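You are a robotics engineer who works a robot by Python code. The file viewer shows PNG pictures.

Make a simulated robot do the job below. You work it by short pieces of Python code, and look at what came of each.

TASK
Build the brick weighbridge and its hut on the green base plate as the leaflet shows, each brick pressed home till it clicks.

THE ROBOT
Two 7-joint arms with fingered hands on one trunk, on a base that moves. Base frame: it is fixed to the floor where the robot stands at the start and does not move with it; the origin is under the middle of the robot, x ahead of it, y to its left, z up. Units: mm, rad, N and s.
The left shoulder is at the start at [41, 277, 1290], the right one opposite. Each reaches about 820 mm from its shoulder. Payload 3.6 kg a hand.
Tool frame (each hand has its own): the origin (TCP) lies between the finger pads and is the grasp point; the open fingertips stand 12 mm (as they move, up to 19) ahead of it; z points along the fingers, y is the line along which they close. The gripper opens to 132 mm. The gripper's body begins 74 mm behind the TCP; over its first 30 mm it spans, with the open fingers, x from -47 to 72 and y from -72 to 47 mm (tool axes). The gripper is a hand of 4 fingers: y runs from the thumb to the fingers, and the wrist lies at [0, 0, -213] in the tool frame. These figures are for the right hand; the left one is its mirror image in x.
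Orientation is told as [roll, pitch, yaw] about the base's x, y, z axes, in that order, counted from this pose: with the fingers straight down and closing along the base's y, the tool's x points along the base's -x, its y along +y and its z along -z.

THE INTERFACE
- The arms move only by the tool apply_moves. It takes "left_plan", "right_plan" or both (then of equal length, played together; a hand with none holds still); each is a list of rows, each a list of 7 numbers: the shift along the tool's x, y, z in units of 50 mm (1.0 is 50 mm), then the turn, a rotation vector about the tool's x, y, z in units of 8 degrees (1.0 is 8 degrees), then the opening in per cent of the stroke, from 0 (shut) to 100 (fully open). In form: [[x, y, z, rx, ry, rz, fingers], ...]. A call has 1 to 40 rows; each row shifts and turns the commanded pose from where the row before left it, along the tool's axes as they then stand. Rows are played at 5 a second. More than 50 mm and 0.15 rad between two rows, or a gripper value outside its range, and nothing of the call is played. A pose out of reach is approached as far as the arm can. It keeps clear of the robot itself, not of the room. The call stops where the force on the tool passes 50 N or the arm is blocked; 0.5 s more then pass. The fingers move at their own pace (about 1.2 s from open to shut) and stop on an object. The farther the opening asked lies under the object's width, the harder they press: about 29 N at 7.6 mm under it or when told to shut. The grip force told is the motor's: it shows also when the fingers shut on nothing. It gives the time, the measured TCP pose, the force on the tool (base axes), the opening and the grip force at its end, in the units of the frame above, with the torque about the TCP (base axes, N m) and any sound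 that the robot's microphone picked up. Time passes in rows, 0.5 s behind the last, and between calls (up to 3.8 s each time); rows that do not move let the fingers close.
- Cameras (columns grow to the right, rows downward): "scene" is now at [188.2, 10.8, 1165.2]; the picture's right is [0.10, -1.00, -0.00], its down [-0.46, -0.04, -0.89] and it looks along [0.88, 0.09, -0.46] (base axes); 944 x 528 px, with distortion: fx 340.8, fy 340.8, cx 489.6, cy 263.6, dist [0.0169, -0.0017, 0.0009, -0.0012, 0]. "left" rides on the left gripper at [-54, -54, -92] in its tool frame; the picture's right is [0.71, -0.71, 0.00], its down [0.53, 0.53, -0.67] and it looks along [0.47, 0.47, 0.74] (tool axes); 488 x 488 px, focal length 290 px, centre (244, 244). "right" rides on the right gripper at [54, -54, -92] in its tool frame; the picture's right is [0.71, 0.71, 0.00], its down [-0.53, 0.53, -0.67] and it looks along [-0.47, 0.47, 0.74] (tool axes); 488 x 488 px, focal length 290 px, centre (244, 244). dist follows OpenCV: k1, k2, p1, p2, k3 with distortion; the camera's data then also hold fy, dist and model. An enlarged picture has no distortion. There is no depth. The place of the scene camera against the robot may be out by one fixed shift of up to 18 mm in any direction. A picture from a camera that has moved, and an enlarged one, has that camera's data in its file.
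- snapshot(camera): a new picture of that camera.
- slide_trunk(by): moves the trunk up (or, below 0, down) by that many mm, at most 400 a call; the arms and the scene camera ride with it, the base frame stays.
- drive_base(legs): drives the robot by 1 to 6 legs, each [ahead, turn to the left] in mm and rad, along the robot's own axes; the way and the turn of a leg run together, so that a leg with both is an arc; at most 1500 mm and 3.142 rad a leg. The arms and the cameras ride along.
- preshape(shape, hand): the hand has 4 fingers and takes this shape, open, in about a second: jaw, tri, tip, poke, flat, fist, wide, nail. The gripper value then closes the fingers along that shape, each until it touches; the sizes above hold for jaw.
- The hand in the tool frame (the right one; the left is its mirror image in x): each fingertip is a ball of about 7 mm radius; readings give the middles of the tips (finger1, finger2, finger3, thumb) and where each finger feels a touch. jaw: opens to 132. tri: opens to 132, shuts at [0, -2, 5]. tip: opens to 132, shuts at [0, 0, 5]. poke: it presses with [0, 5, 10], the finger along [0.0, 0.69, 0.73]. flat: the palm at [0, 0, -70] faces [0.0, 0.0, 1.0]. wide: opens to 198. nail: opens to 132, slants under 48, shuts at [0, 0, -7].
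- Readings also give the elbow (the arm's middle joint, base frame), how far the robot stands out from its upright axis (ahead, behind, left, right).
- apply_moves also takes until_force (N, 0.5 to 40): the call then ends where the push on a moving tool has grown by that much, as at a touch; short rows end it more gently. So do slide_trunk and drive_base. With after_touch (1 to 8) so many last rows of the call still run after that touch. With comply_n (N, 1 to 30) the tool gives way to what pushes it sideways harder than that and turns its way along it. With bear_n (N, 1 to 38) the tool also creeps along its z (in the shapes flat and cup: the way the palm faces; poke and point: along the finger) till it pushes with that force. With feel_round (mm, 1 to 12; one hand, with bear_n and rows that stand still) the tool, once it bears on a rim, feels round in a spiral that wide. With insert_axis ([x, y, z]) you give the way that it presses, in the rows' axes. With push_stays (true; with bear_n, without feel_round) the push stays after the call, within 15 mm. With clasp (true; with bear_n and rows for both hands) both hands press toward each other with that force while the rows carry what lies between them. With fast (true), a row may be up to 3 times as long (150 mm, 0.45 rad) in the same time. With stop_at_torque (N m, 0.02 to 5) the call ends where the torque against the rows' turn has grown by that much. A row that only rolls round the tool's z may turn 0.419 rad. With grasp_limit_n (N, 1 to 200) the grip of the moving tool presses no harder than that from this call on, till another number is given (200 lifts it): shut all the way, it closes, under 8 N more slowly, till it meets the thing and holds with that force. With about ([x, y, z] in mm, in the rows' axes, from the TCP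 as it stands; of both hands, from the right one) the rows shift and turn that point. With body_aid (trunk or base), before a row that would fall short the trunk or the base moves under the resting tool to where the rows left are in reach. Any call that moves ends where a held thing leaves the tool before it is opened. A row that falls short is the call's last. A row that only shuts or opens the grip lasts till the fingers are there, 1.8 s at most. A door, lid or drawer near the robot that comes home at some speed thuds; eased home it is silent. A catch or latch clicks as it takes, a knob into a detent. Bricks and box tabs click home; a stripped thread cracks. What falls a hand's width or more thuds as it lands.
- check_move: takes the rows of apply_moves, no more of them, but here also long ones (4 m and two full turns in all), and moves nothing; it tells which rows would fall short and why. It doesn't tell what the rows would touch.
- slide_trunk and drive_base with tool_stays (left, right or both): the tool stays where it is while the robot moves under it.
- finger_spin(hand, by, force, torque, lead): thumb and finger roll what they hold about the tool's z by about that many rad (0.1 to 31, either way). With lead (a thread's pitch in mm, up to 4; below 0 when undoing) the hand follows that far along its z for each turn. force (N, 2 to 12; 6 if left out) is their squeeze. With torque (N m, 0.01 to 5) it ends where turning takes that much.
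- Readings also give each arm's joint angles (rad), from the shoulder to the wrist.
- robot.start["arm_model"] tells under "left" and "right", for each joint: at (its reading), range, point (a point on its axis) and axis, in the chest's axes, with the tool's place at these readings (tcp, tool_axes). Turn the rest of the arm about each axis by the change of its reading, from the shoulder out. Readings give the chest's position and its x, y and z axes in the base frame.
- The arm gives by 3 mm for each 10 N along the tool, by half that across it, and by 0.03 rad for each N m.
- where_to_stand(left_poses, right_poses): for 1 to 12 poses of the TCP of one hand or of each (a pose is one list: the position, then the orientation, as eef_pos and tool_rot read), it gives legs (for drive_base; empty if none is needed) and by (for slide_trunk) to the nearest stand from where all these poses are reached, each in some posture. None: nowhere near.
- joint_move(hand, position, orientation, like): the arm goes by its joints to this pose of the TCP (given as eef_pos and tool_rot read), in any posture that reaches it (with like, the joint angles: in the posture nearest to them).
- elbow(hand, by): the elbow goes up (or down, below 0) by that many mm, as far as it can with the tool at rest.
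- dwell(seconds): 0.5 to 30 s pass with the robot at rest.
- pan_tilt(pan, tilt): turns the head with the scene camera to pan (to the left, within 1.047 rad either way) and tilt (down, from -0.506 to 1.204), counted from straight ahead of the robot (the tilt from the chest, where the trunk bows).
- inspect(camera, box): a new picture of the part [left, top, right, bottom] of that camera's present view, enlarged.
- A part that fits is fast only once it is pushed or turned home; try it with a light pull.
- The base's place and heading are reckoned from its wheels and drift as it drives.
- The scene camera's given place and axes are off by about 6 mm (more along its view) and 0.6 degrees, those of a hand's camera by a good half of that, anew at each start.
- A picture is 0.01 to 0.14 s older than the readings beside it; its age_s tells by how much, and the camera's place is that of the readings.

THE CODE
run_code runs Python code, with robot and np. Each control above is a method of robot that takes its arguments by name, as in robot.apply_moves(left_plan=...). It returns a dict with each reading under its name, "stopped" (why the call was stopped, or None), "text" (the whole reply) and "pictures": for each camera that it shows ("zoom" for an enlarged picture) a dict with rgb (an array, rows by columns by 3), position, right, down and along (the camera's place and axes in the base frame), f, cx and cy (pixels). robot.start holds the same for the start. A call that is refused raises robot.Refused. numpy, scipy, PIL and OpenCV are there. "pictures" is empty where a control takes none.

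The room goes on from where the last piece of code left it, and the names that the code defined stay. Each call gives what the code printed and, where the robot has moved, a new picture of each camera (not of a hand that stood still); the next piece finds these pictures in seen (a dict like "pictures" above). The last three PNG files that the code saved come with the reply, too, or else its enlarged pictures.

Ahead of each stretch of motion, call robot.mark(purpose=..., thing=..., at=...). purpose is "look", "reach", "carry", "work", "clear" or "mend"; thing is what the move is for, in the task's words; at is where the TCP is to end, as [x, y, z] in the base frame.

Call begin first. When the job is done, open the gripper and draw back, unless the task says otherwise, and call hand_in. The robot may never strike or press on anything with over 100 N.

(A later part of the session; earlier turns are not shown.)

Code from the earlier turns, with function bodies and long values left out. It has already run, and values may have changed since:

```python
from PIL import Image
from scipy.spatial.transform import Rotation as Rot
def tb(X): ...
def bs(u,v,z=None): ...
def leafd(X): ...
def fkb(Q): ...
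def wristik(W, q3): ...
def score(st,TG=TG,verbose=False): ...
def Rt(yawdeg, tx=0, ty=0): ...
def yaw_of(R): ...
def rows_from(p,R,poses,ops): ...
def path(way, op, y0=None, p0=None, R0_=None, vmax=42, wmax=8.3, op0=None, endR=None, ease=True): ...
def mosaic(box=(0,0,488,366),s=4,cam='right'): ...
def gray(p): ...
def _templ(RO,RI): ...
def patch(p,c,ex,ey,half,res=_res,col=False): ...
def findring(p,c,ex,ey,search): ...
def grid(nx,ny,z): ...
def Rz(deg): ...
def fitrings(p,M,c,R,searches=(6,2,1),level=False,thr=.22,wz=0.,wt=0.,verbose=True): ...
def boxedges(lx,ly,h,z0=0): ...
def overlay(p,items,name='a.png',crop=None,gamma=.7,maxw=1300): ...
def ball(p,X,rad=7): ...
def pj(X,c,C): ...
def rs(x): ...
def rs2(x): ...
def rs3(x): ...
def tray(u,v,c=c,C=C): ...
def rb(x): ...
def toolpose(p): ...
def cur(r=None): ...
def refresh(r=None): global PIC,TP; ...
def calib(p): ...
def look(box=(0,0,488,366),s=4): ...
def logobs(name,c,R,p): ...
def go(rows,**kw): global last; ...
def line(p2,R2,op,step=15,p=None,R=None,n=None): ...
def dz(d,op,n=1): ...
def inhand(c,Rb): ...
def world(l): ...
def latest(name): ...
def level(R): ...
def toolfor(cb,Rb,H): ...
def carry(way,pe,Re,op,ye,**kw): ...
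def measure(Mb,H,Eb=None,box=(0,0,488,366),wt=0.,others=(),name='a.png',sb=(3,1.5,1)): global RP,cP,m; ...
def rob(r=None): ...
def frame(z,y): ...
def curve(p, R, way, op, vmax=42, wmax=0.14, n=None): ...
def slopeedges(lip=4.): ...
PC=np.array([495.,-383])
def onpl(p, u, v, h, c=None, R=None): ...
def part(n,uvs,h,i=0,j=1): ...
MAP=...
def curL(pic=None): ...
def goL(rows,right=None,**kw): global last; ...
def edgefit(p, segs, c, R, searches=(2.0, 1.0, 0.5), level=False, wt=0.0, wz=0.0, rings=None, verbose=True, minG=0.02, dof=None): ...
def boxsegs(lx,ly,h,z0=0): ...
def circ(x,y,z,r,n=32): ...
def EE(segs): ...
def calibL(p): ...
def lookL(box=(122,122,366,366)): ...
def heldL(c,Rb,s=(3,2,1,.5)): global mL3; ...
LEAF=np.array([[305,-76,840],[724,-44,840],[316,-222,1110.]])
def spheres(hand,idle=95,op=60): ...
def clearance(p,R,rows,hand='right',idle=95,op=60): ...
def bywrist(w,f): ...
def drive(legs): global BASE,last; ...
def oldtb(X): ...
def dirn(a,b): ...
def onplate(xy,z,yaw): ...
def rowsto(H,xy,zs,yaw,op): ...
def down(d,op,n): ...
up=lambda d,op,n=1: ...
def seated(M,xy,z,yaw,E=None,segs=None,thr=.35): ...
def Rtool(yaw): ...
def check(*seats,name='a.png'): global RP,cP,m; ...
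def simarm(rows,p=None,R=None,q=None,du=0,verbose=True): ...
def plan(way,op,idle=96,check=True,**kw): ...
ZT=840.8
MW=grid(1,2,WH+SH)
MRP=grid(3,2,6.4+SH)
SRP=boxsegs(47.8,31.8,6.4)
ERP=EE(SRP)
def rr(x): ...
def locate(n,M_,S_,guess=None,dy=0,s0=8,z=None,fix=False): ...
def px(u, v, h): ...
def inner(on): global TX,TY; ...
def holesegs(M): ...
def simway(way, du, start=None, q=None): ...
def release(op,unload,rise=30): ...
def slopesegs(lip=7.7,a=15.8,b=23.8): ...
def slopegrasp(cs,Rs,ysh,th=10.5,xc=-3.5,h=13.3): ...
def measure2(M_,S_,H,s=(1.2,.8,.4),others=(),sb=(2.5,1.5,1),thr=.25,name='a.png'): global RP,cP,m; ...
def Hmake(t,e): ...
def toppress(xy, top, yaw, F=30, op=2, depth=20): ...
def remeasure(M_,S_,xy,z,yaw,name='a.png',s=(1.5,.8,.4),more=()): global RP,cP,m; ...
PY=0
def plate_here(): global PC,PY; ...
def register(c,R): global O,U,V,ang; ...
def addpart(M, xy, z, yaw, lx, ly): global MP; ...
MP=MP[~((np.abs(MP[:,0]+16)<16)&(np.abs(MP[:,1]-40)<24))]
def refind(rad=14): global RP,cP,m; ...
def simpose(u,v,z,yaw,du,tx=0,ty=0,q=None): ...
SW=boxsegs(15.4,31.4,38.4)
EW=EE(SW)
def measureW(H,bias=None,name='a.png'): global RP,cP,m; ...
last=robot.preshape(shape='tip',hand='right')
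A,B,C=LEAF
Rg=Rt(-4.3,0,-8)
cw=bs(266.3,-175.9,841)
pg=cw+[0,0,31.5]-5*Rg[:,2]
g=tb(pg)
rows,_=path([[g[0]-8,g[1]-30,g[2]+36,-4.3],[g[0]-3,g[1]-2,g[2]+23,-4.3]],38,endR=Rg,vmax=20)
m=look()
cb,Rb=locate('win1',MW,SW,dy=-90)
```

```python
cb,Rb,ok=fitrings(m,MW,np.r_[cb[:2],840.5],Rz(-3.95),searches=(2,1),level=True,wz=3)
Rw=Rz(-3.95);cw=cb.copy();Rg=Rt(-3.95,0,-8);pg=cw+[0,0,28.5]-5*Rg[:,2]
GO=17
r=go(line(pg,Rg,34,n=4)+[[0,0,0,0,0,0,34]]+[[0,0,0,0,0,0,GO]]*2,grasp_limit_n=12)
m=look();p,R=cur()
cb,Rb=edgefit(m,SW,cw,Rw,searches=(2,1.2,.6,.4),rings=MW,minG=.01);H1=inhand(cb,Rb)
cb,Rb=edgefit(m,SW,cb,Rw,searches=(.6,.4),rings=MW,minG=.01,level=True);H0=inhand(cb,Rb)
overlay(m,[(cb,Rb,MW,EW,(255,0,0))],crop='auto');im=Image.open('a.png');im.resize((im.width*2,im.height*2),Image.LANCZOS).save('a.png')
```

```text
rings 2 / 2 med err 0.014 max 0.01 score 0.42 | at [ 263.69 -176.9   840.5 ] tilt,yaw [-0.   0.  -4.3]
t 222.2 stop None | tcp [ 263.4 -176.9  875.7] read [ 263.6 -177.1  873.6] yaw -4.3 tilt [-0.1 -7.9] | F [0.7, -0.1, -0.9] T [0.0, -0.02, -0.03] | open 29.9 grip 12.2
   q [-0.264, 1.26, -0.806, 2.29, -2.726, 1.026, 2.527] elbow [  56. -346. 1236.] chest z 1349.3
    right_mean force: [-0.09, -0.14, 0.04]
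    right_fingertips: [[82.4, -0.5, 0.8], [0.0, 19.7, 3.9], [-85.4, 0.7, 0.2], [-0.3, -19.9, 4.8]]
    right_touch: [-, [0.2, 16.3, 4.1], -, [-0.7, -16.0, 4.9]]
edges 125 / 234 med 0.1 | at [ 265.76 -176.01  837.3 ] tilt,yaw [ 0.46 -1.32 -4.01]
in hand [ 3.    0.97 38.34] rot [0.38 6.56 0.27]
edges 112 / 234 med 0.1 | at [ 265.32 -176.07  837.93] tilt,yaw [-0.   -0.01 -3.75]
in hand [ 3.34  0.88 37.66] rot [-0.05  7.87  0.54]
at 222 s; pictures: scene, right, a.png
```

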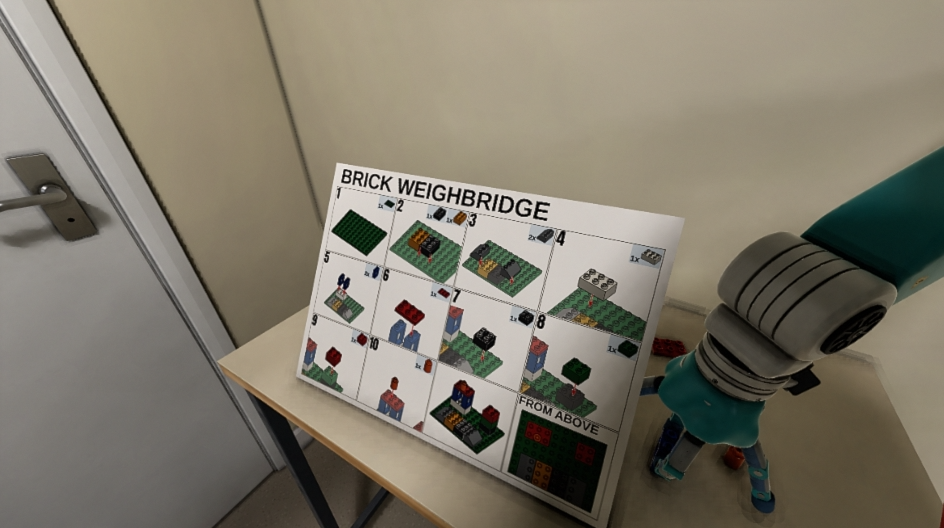

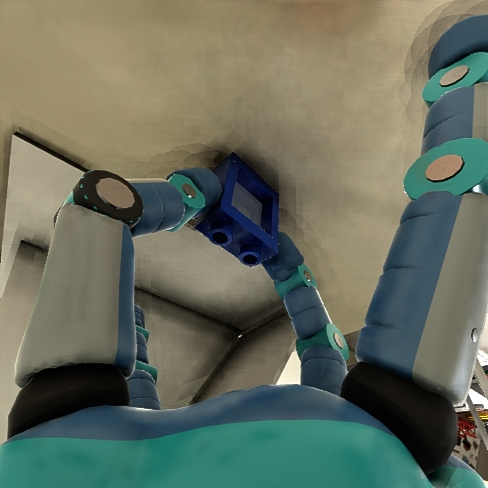

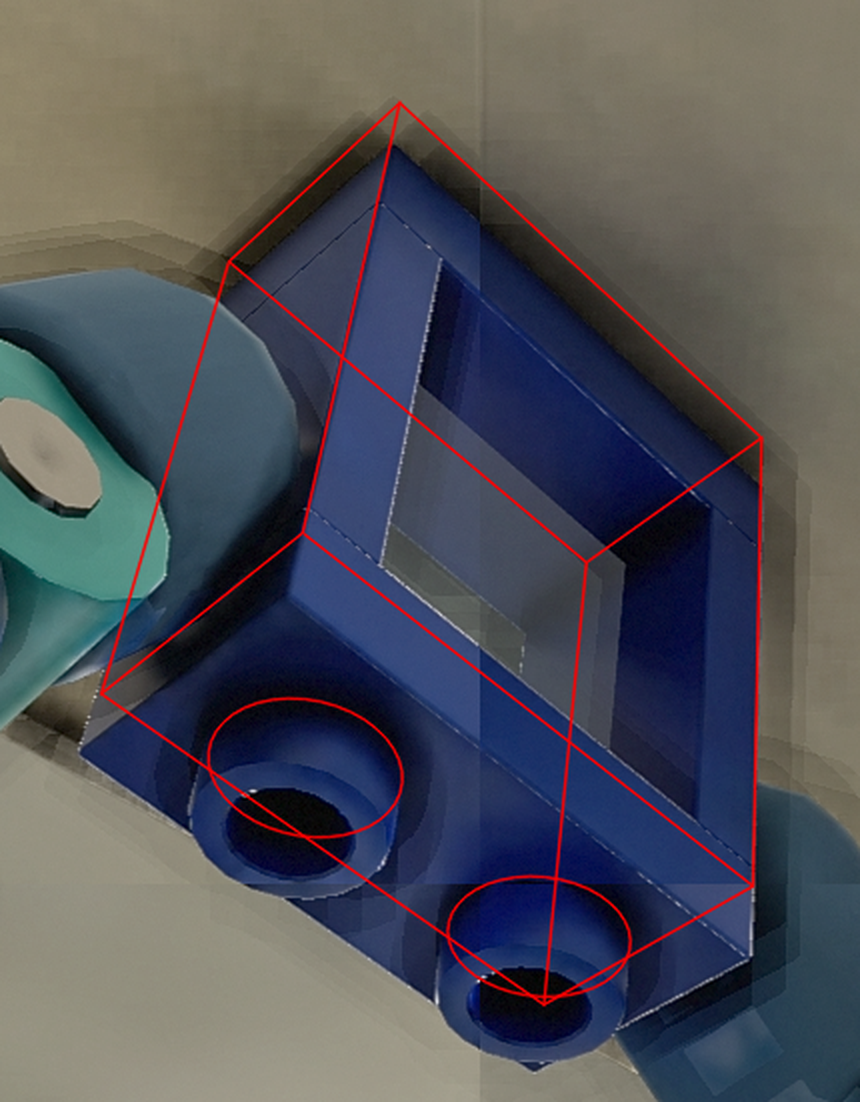

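```python
for zz in (841,842,843):
    cb,Rb,ok=fitrings(m,MW,np.r_[cw[:2],zz],Rw,searches=(5,2,1),level=True,wz=3,thr=.15)
    c1,R1=edgefit(m,SW,cb,Rb,searches=(1.,.6,.4),rings=MW,minG=.008);H1=inhand(c1,R1)
    c0,R0w=edgefit(m,SW,cb,Rb,searches=(1.,.6,.4),rings=MW,minG=.008,level=True);H0=inhand(c0,R0w)
overlay(m,[(c0,R0w,MW,EW,(255,0,0))],crop='auto');im=Image.open('a.png');im.resize((im.width*2,im.height*2),Image.LANCZOS).save('a.png')
```

```text
rings 2 / 2 med err 0.362 max 0.71 score 0.39 | at [ 266.56 -175.52  841.  ] tilt,yaw [ 0.  -0.  -2.4]
edges 141 / 234 med 0.092 | at [ 265.23 -175.98  843.29] tilt,yaw [ 0.99 -0.66 -4.43]
in hand [ 2.71  0.98 32.33] rot [ 0.85  7.22 -0.15]
edges 103 / 234 med 0.158 | at [ 265.17 -176.22  842.88] tilt,yaw [ 0.06  0.02 -3.83]
in hand [ 2.8   0.73 32.74] rot [-0.    7.91  0.45]
rings 2 / 2 med err 0.238 max 0.46 score 0.39 | at [ 265.72 -176.06  842.  ] tilt,yaw [ 0.   -0.   -3.27]
edges 140 / 234 med 0.092 | at [ 265.23 -175.97  843.29] tilt,yaw [ 0.99 -0.66 -4.43]
in hand [ 2.7   0.98 32.34] rot [ 0.85  7.22 -0.15]
edges 118 / 234 med 0.121 | at [ 264.98 -176.36  843.32] tilt,yaw [ 0.06  0.01 -4.15]
in hand [ 2.92  0.58 32.27] rot [-0.04  7.89  0.13]
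rings 2 / 2 med err 0.119 max 0.19 score 0.39 | at [ 264.87 -176.59  843.  ] tilt,yaw [ 0.01  0.   -4.13]
edges 140 / 234 med 0.091 | at [ 265.23 -175.97  843.29] tilt,yaw [ 0.99 -0.66 -4.43]
in hand [ 2.71  0.98 32.33] rot [ 0.85  7.22 -0.15]
edges 117 / 234 med 0.115 | at [ 264.98 -176.36  843.32] tilt,yaw [ 0.06  0.01 -4.16]
in hand [ 2.92  0.58 32.27] rot [-0.04  7.89  0.12]
at 222 s; pictures: a.png
```

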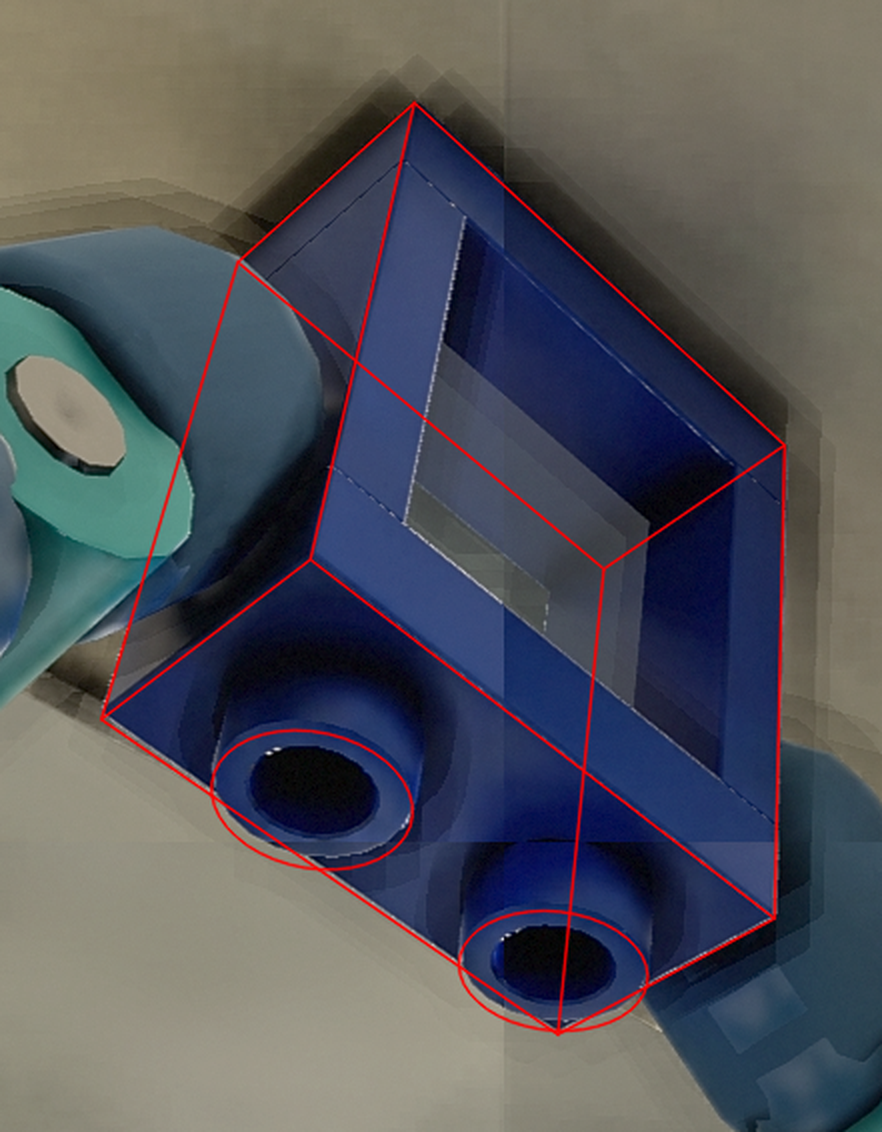

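```python
for hs in (42.9,42.7,42.5,42.3):
    SWH=SW+holesegs(np.array([[0,-8,hs],[0,8,hs]]))*3
    c1,R1=edgefit(m,SWH,c0,R0w,searches=(1.,.6,.4),minG=.008);H1=inhand(c1,R1)
overlay(m,[(c1,R1,None,EE(SWH),(255,0,0))],crop='auto');im=Image.open('a.png');im.resize((im.width*2,im.height*2),Image.LANCZOS).save('a.png')
```

```text
edges 246 / 378 med 0.068 | at [ 265.51 -175.75  842.8 ] tilt,yaw [ 0.86 -0.55 -4.07]
in hand [ 2.51  1.22 32.86] rot [0.77 7.33 0.21]
edges 226 / 378 med 0.077 | at [ 265.42 -175.79  842.95] tilt,yaw [ 0.8  -0.36 -4.12]
in hand [ 2.58  1.18 32.7 ] rot [0.7  7.52 0.16]
edges 235 / 378 med 0.062 | at [ 265.23 -176.01  843.23] tilt,yaw [ 0.57 -0.22 -4.18]
in hand [ 2.71  0.94 32.4 ] rot [0.46 7.66 0.1 ]
edges 240 / 378 med 0.074 | at [ 264.96 -176.33  843.73] tilt,yaw [ 0.4  -0.3  -4.28]
in hand [ 2.88  0.61 31.87] rot [ 0.28  7.58 -0.  ]
at 222 s; pictures: a.png
```

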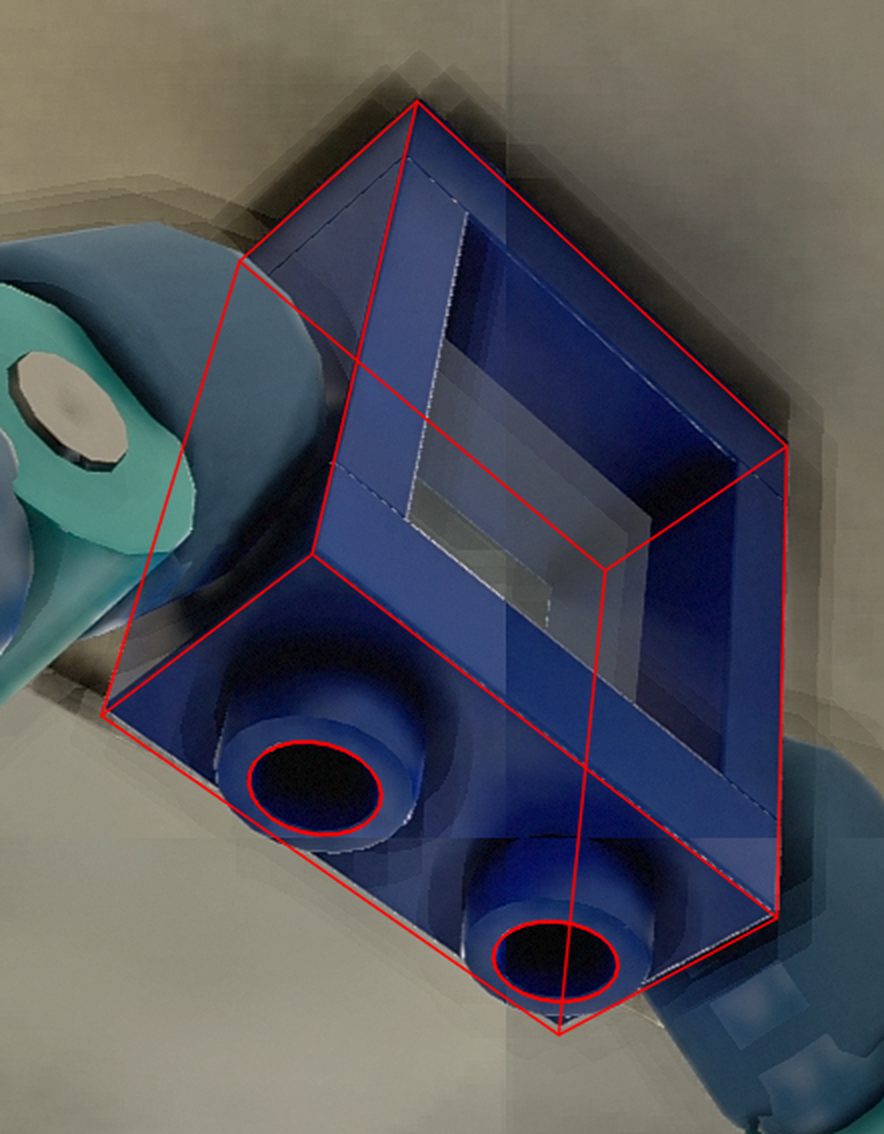

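```python
Hh=Hmake((2.9,0.6,32.3),(0,7.9,0.1));cP,RP=bs(*PC,847.3),Rz(PY)
pe,Re=toolfor(*onplate((56,-32),19.2+13,180),Hh);e=tb(pe);t=tb(cur()[0]);ye=(yaw_of(Re)+90)%360-90;print(e,ye)
rows=plan([[t[0]-2,t[1]-1,t[2]+18,-4.3],[250,-235,915,0],[290,-325,935,55],[400,-365,950,122],[505,-400,955,170],[e[0],e[1]+2,e[2]+28,ye],[e[0],e[1],e[2],ye]],GO,idle=86,endR=Re)
```

```text
[ 540.886 -417.878  911.892] 181.38173513245295
26 rows; clear of leaflet 19 (row 0 ) of wall 11 (row 25 )
sim: err 0.0 arm-leaflet 63 elbow-wall 49 min|q6| 0.49 margin 0.16 end q [ 0.84  0.89 -1.03  0.61 -1.72  1.3  -1.94] elbow [ 333. -297. 1238.]
every row is in reach
at 222 s; pictures: scene
```

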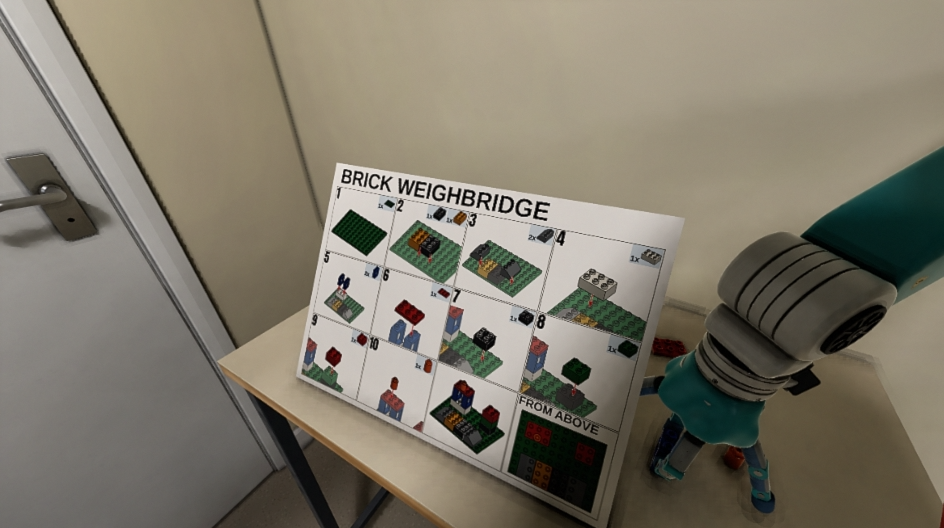

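```python
robot.mark(purpose='carry',thing='blue window (second)',at=[float(x) for x in toolfor(*onplate((56,-32),19.2,180),Hh)[0]])
r=go(rows)
SWH=SW+holesegs(np.array([[0,-8,42.5],[0,8,42.5]]))*3
def measureW2(H,name='a.png',s=(1.2,.6,.4)):
    global m,cP,RP
    m=look();p,R=cur();cP,RP,ok=fitrings(m,MP,cP,RP,searches=(5,3,1.5,1),thr=.35)
    cb,Rb=edgefit(m,SWH,p+R@H[0],R@H[1],searches=s,minG=.008);H=inhand(cb,Rb)
    print('on plate',np.round(RP.T@(cb-cP),2),'rot',np.round(Rot.from_matrix(RP.T@Rb).as_euler('xyz',degrees=True),2))
    overlay(m,[(cP,RP,MP[ok],None,(255,0,255)),(cb,Rb,None,EE(SWH),(255,0,0))],name);return H
H1=Hmake((2.71,.94,32.4),(.46,7.66,.1))
H2=measureW2(H1)
```

```text
t 228.0 stop None | tcp [ 541.1 -414.2  912.2] read [ 541.  -415.7  912.1] yaw 181.5 tilt [-0.3 -7.7] | F [0.4, 0.6, -0.2] T [0.02, -0.01, 0.0] | open 29.9 grip 12.0
   q [0.827, 0.909, -1.03, 0.665, -1.726, 1.299, -1.906] elbow [ 328. -302. 1240.] chest z 1349.7
    right_fingertips: [[75.6, 0.1, 3.2], [0.0, 19.7, 3.9], [-77.0, 0.2, 4.0], [-0.3, -19.9, 4.8]]
    right_touch: [-, [-0.9, 15.9, 4.3], -, [0.0, -14.9, 4.5]]
rings 33 / 68 med err 0.074 max 0.2 score 0.62 | at [ 482.33 -387.29  847.15] tilt,yaw [-0.03  0.09  1.59]
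edges 221 / 378 med 0.092 | at [ 540.06 -415.24  879.32] tilt,yaw [   0.57    0.33 -178.45]
in hand [ 3.38  0.81 32.78] rot [ 0.22  8.08 -0.05]
on plate [ 56.89 -29.56  32.24] rot [  0.54   0.42 179.96]
at 228 s; pictures: scene, right, a.png
```

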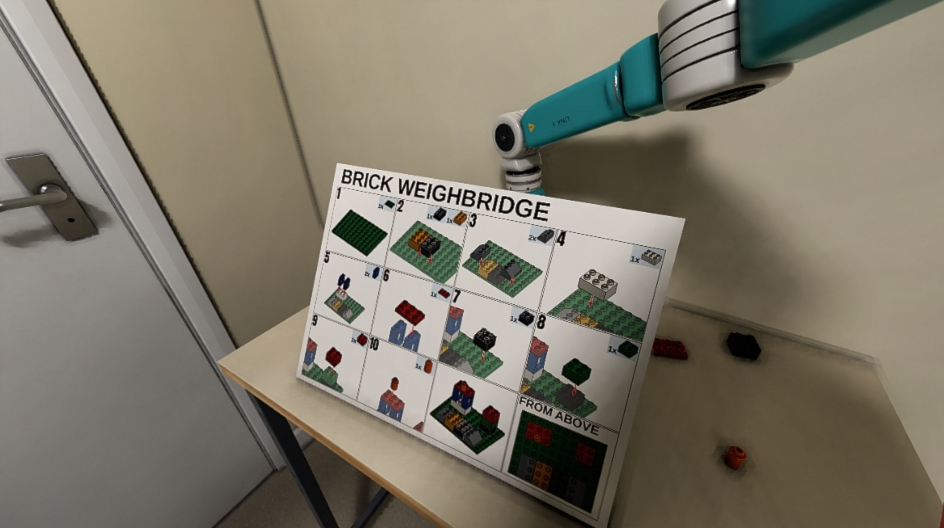

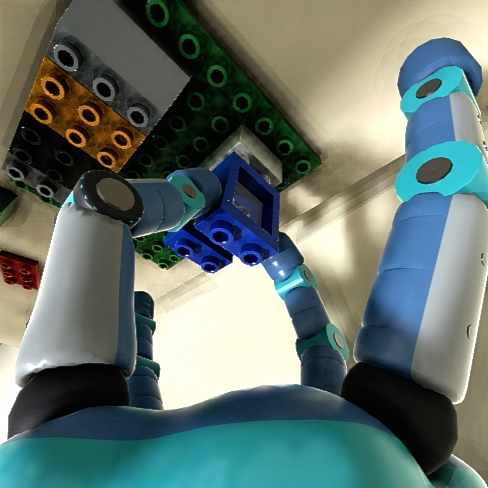

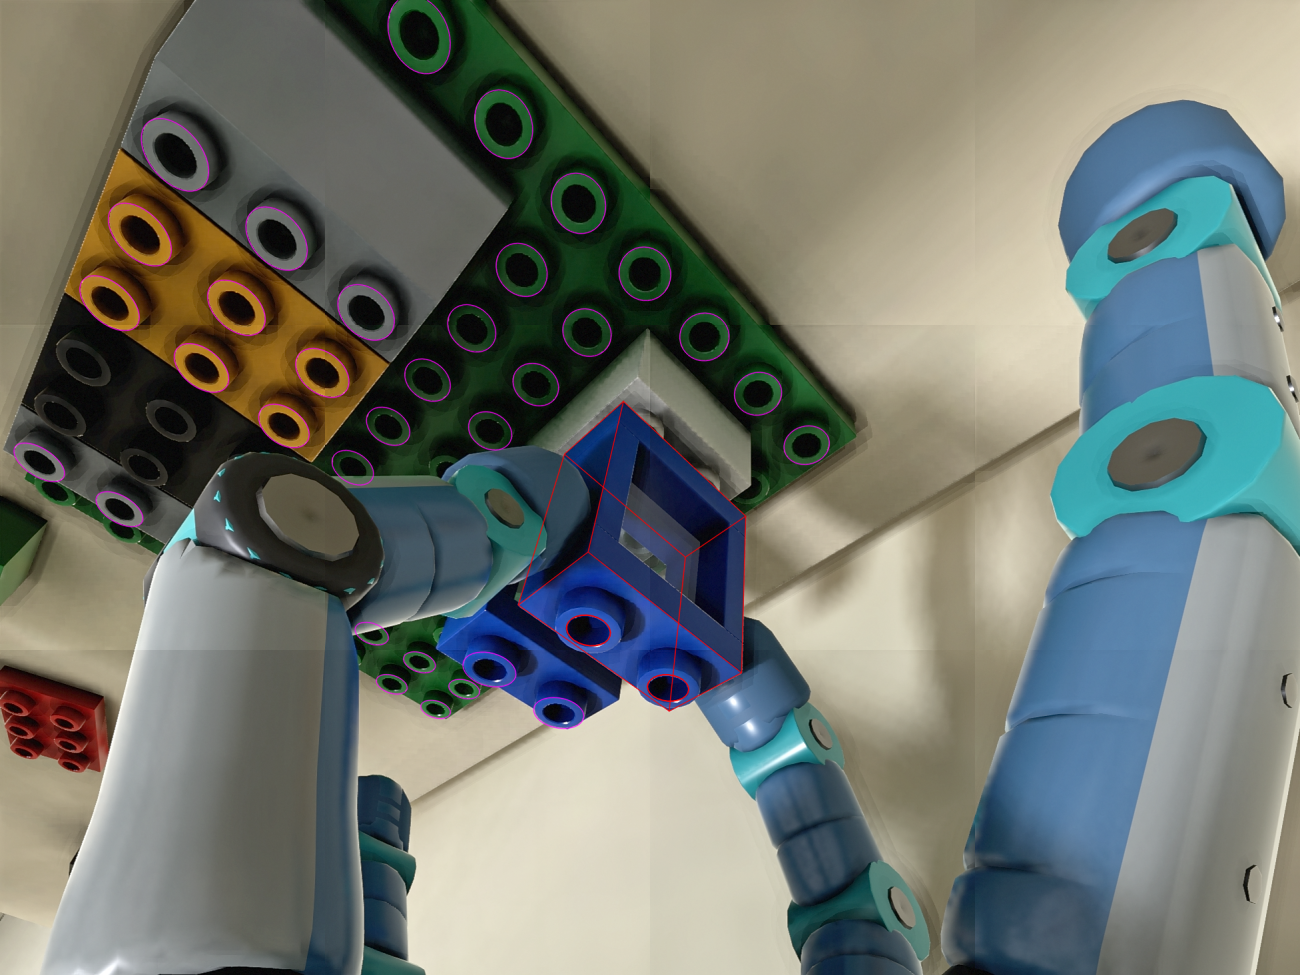

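```python
Hh=Hmake((3.45,0.65,32.7),(0,8.2,0))
r=go(rowsto(Hh,(56,-32),19.2+np.array([10,7.5,6.5]),180,GO))
H2=measureW2(H2);p,R=cur();print(np.round(RP.T@(p+R@Hh[0]-cP),2))
```

```text
t 229.0 stop None | tcp [ 541.3 -420.   905.3] read [ 540.1 -419.4  905.6] yaw 181.6 tilt [ 0.1 -7.9] | F [1.5, -0.2, -0.1] T [0.04, -0.01, 0.0] | open 29.9 grip 12.3
   q [0.841, 0.866, -1.03, 0.562, -1.717, 1.293, -1.969] elbow [ 335. -293. 1232.] chest z 1349.7
    right_fingertips: [[75.6, 0.1, 3.2], [0.0, 19.7, 3.9], [-77.0, 0.2, 4.0], [-0.2, -18.7, 4.7]]
    right_touch: [-, [-0.1, 16.2, 4.5], -, [-0.2, -14.7, 4.8]]
rings 32 / 68 med err 0.082 max 0.19 score 0.61 | at [ 482.72 -389.96  846.73] tilt,yaw [-0.09 -0.03  1.59]
edges 237 / 378 med 0.076 | at [ 540.17 -420.78  872.41] tilt,yaw [   0.09    0.13 -178.45]
in hand [ 3.39  0.8  32.77] rot [ 0.21  8.08 -0.07]
on plate [ 56.58 -32.44  25.6 ] rot [  0.     0.1  179.95]
[ 56.65 -32.29  25.66]
at 229 s; pictures: scene, right, a.png
```

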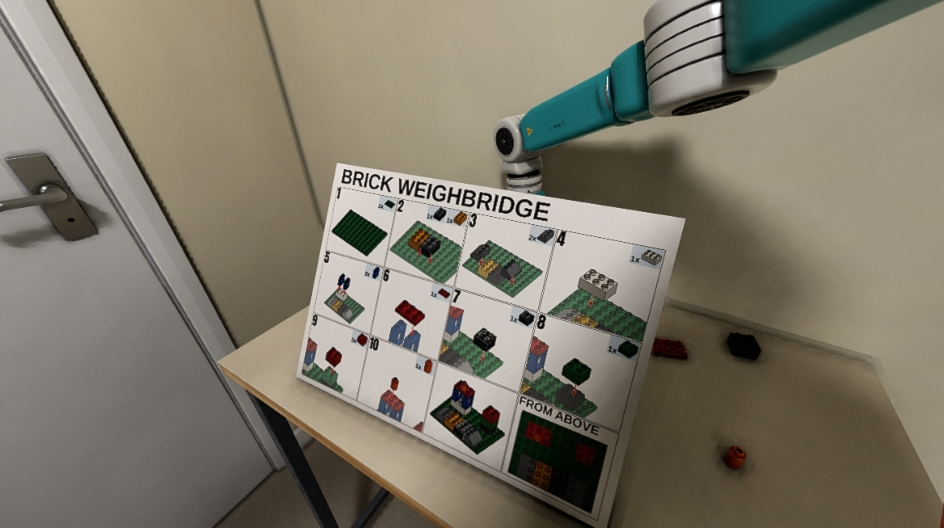

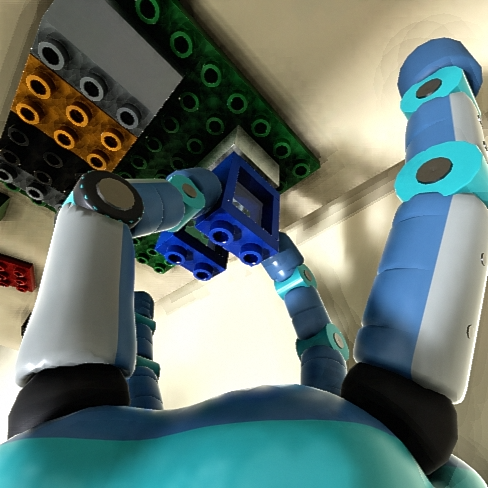

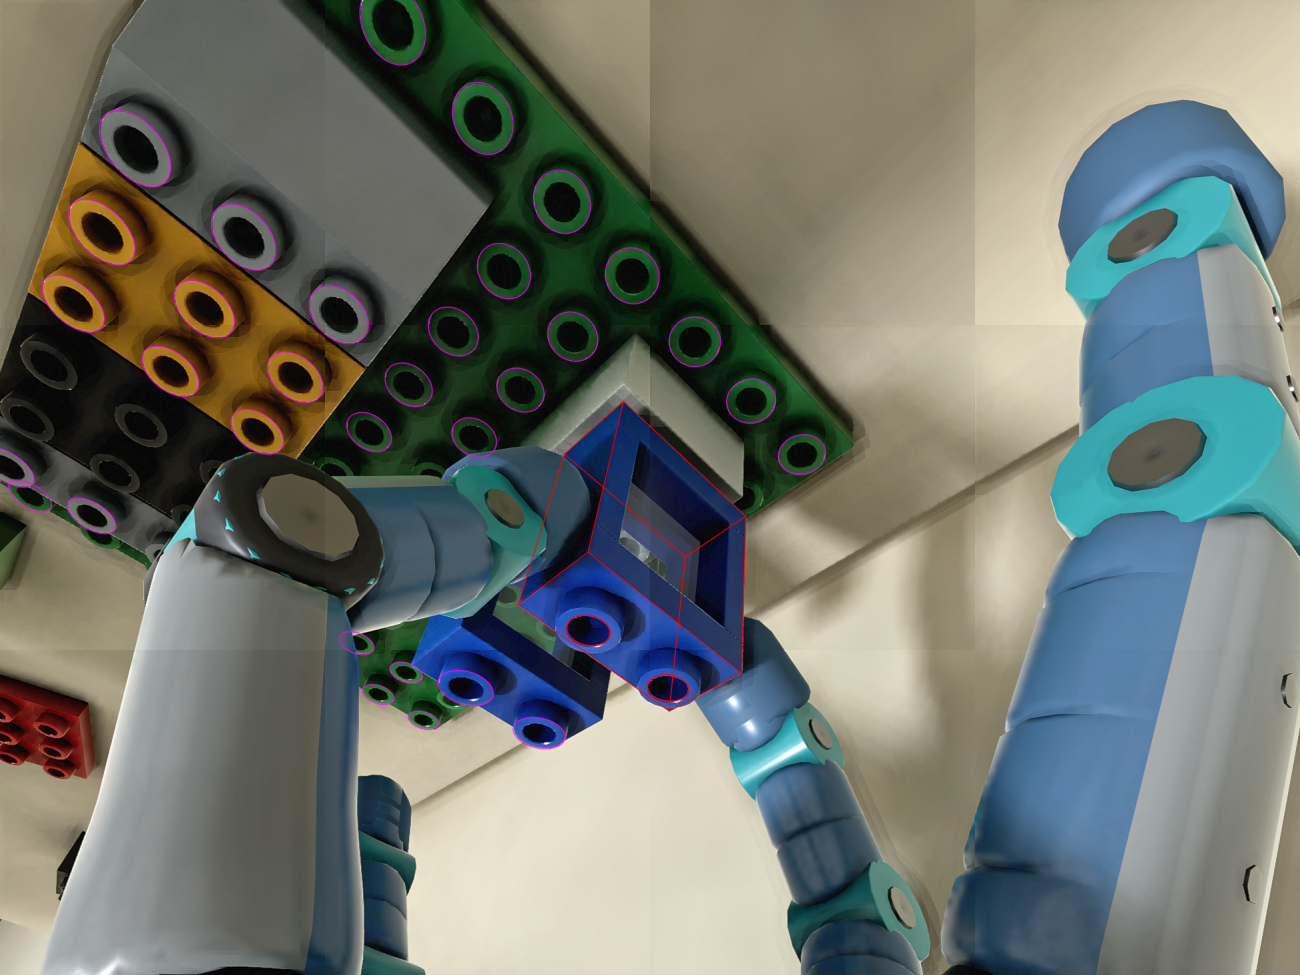

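```python
r=go(rowsto(Hh,(56,-32),19.2+np.array([6,5.5,4.8,4,3.2,2.4,1.6,.8,0,-.8]),180,GO),until_force=3)
H2=measureW2(H2);p,R=cur();print(np.round(RP.T@(p+R@Hh[0]-cP),2))
```

```text
t 231.4 stop stopped in row 10 (right hand): the force on the tool changed by as much as was asked; the commanded pose now lies on the row's line, as far along as the tool got | tcp [ 540.3 -419.4  901.5] read [ 538.6 -420.2  901.8] yaw 181.6 tilt [-0.  -8.4] | F [-0.4, 0.5, 2.8] T [-0.01, 0.01, -0.02] | open 30.0 grip 12.6
   q [0.845, 0.848, -1.035, 0.532, -1.721, 1.29, -1.977] elbow [ 340. -292. 1233.] chest z 1349.7
    right_fingertips: [[75.6, 0.1, 3.2], [0.0, 19.7, 3.9], [-77.0, 0.2, 4.0], [-0.2, -18.7, 4.7]]
    right_touch: [-, [0.3, 16.0, 3.8], -, [-0.1, -15.7, 4.4]]
    stopped in row 10 (right hand): the force on the tool changed by as much as was asked; the commanded pose now lies on the row's line, as far along as the tool got
rings 30 / 68 med err 0.08 max 0.26 score 0.6 | at [ 483.03 -389.54  847.07] tilt,yaw [ 0.   -0.01  1.56]
edges 224 / 378 med 0.074 | at [ 539.6  -420.22  868.93] tilt,yaw [   0.43    0.93 -178.45]
in hand [ 4.04  0.8  32.29] rot [ 0.39  9.38 -0.06]
on plate [ 55.72 -32.2   21.85] rot [  0.43   0.92 179.99]
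[ 55.08 -32.05  21.53]
at 231 s; pictures: scene, right, a.png
```

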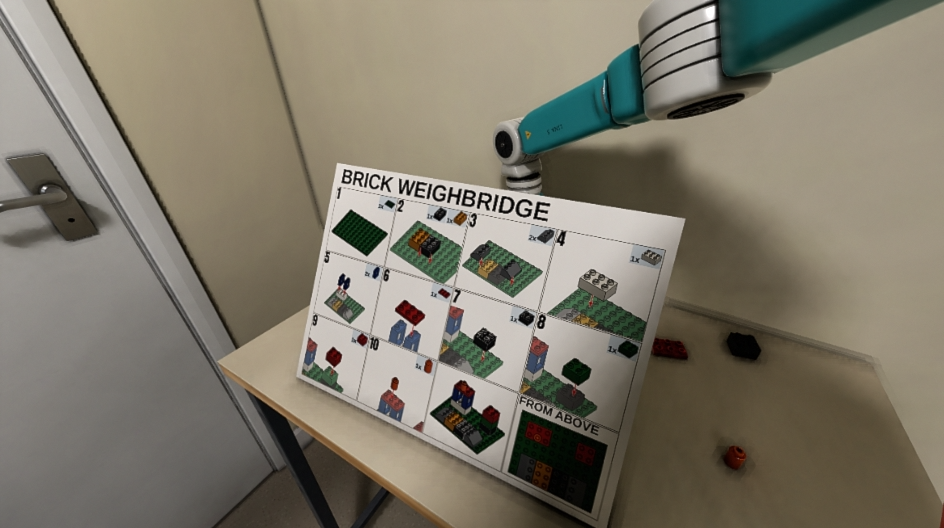

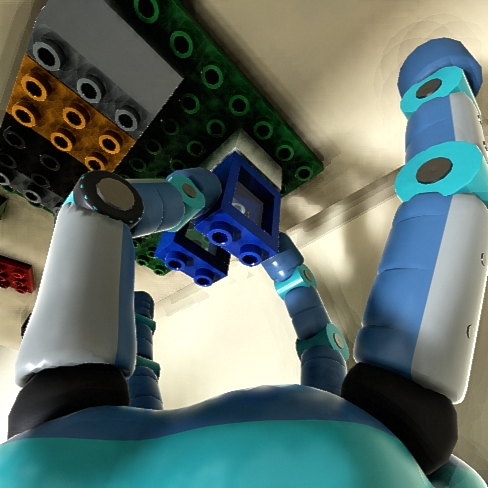

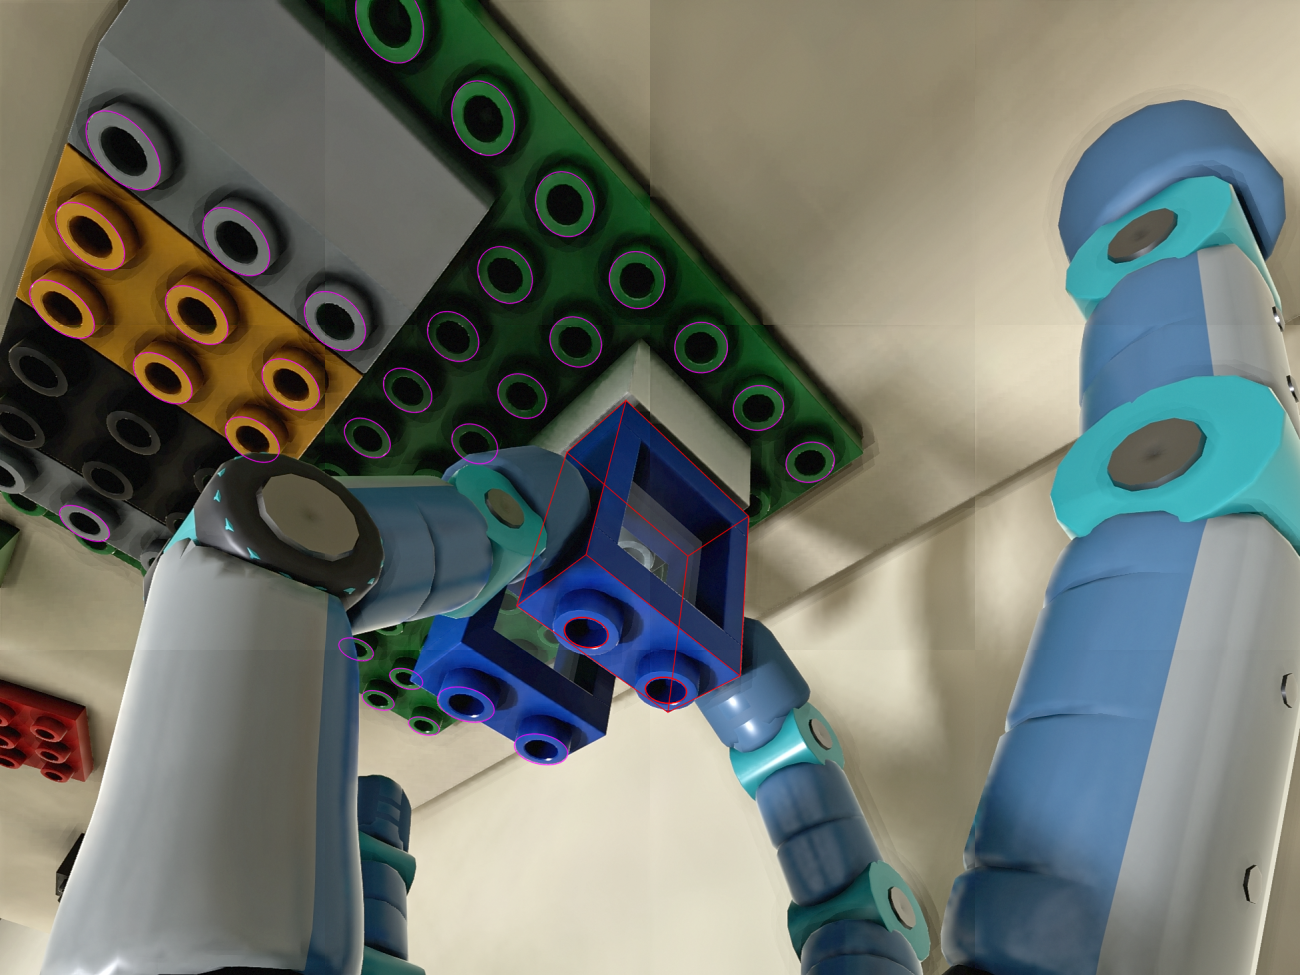

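```python
robot.mark(purpose='work',thing='blue window (second), press home',at=[float(x) for x in toolfor(*onplate((56,-32),19.2,180),Hh)[0]])
rows=np.array(down(9,GO-3,9));p,R=cur();rows[:3,:3]+=R.T@RP@[.2,0,0]/50
r=go(rows.tolist(),until_force=13,grasp_limit_n=18)
H2=measureW2(H2)
```

```text
t 233.5 stop None | tcp [ 540.6 -419.3  898.7] read [ 540.7 -420.2  896.6] yaw 181.5 tilt [-0.  -8.4] | F [-1.7, 0.0, 12.3] T [0.01, 0.03, -0.02] | open 30.5 grip 18.1
   q [0.864, 0.803, -1.035, 0.435, -1.717, 1.278, -2.03] elbow [ 351. -277. 1229.] chest z 1348.4
    right_fingertips: [[75.6, 0.1, 3.2], [0.0, 19.7, 3.9], [-75.2, 0.8, 3.8], [-0.2, -18.9, 4.2]]
    right_touch: [-, [-0.5, 16.6, 3.9], -, [-0.1, -14.4, 4.1]]
    heard: click
rings 30 / 68 med err 0.077 max 0.17 score 0.59 | at [ 482.45 -389.33  848.6 ] tilt,yaw [0.01 0.   1.52]
edges 239 / 378 med 0.073 | at [ 539.03 -420.09  867.83] tilt,yaw [   0.13   -0.5  -178.7 ]
in hand [ 2.96  0.77 30.78] rot [ 0.08  7.92 -0.22]
on plate [ 55.74 -32.24  19.23] rot [  0.13  -0.5  179.78]
at 233 s; pictures: scene, right, left, a.png
```

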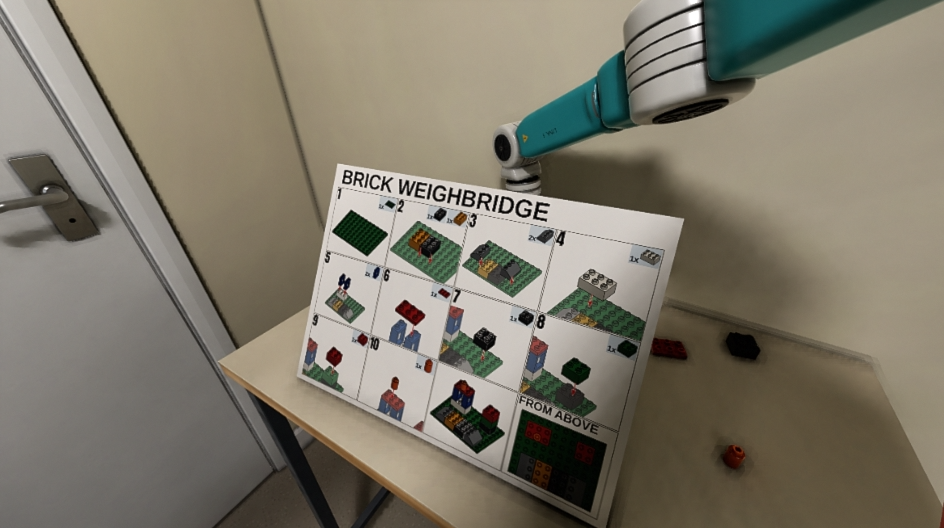

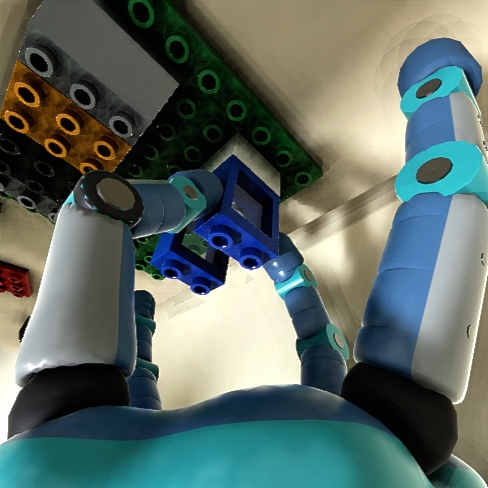

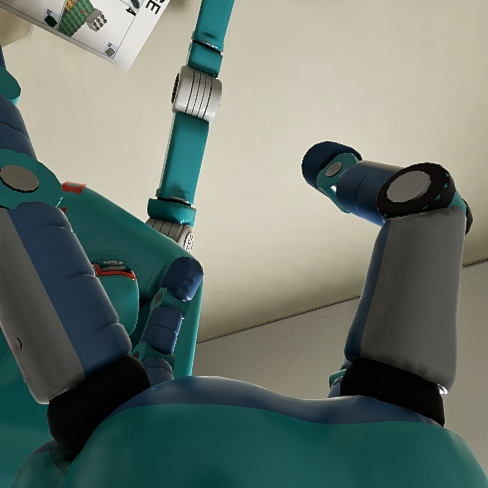

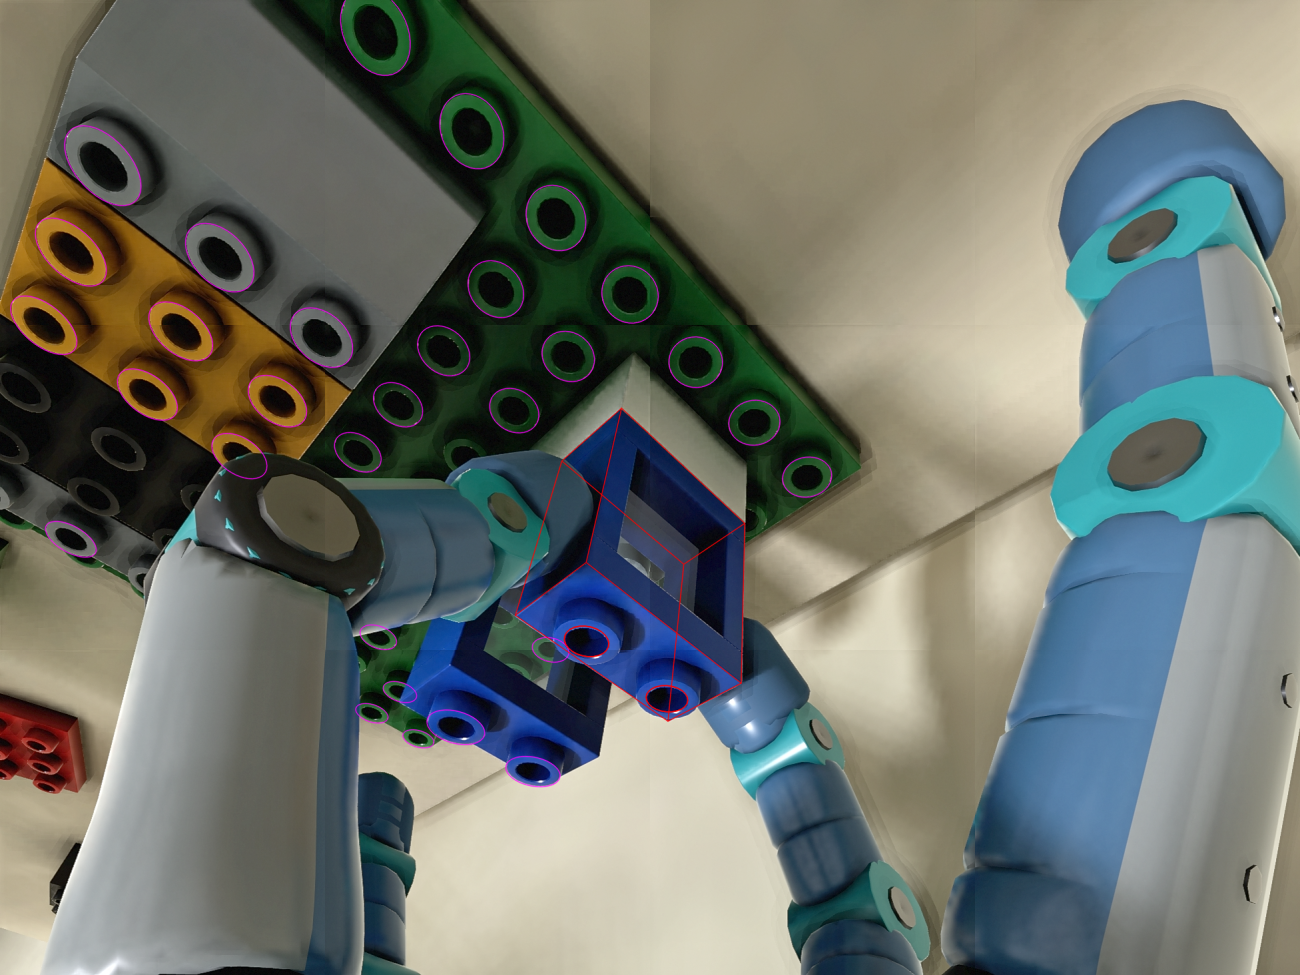

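```python
robot.mark(purpose='clear',thing='blue window (second)',at=[float(x) for x in cur()[0]+[0,0,35]])
GO=14
r=release(34,5,rise=32)
addpart(MW,(56,-32),19.2,0,16,32)
remeasure(MW,SW,(56,-32),19.2,0,name='b.png');plate_here()
robot.mark(purpose='reach',thing='red roof plate',at=[float(x) for x in bs(277.8,-366.6,ZT+10)])
t=tb(cur()[0])
rows=plan([[500,-405,945,183],[370,-372,925,194],[277.8,-366.6,890,199.7]],50,idle=96)
r=go(rows)
last=robot.preshape(shape='jaw',hand='right');refresh(last)
m=look();cb,Rb=locate('redplate',MRP,SRP);H=inhand(cb,Rb)
cb,Rb,ok=fitrings(m,MRP,cb,Rb,searches=(2,1),level=True)
overlay(m,[(cb,Rb,MRP,ERP,(0,255,255))])
```

```text
t 235.7 stop None | tcp [ 542.  -418.4  929.5] read [ 541.5 -420.6  928.5] yaw 181.6 tilt [-0.1 -8.4] | F [-0.2, -0.4, 0.0] T [0.01, 0.02, 0.0] | open 44.6 grip 0.0
   q [0.845, 0.939, -1.035, 0.693, -1.714, 1.339, -1.899] elbow [ 325. -306. 1246.] chest z 1348.8
    right_fingertips: [[92.0, 0.0, -6.6], [0.3, 28.7, 5.1], [-95.8, 0.9, -8.1], [-0.5, -28.5, 5.4]]
rings 36 / 68 med err 0.062 max 0.36 score 0.6 | at [ 483.81 -387.97  847.16] tilt,yaw [0.09 0.04 1.54]
  off [-0.17 -0.13  0.38] rot [-0.36  0.61  0.06]  tcp [ 57.3 -31.9  82.4]
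plate at [ 483.8 -388. ] 1.54
8 rows; clear of leaflet 97 (row 6 ) of wall 8 (row 0 )
sim: err 0.0 arm-leaflet 104 elbow-wall 50 min|q6| 0.63 margin 0.67 end q [ 0.09  1.61 -1.06  1.83 -1.86  0.63 -1.68] elbow [ 112. -378. 1340.]
every row is in reach
t 238.4 stop None | tcp [ 277.  -367.7  889.7] read [ 276.7 -368.9  889.6] yaw 199.7 tilt [0.3 0.2] | F [0.3, 0.6, 0.4] T [-0.02, 0.03, -0.01] | open 66.2 grip 0.1
   q [0.089, 1.618, -1.059, 1.831, -1.848, 0.621, -1.693] elbow [ 113. -379. 1342.] chest z 1348.8
    right_fingertips: [[92.3, -1.3, -5.9], [-0.4, 40.0, 4.9], [-95.8, 0.9, -8.1], [-0.4, -39.5, 4.9]]
edges 141 / 234 med 0.075 | at [ 278.4  -367.98  840.6 ] tilt,yaw [-0.02  0.01 19.79]
    redplate rings 6
in hand [ 1.07  0.88 49.08] rot [  -0.31    0.16 -179.88]
rings 6 / 6 med err 0.024 max 0.03 score 0.6 | at [ 278.64 -367.4   841.63] tilt,yaw [-0.02  0.   19.85]
at 239 s; pictures: scene, right, left, b.png, a.png
```

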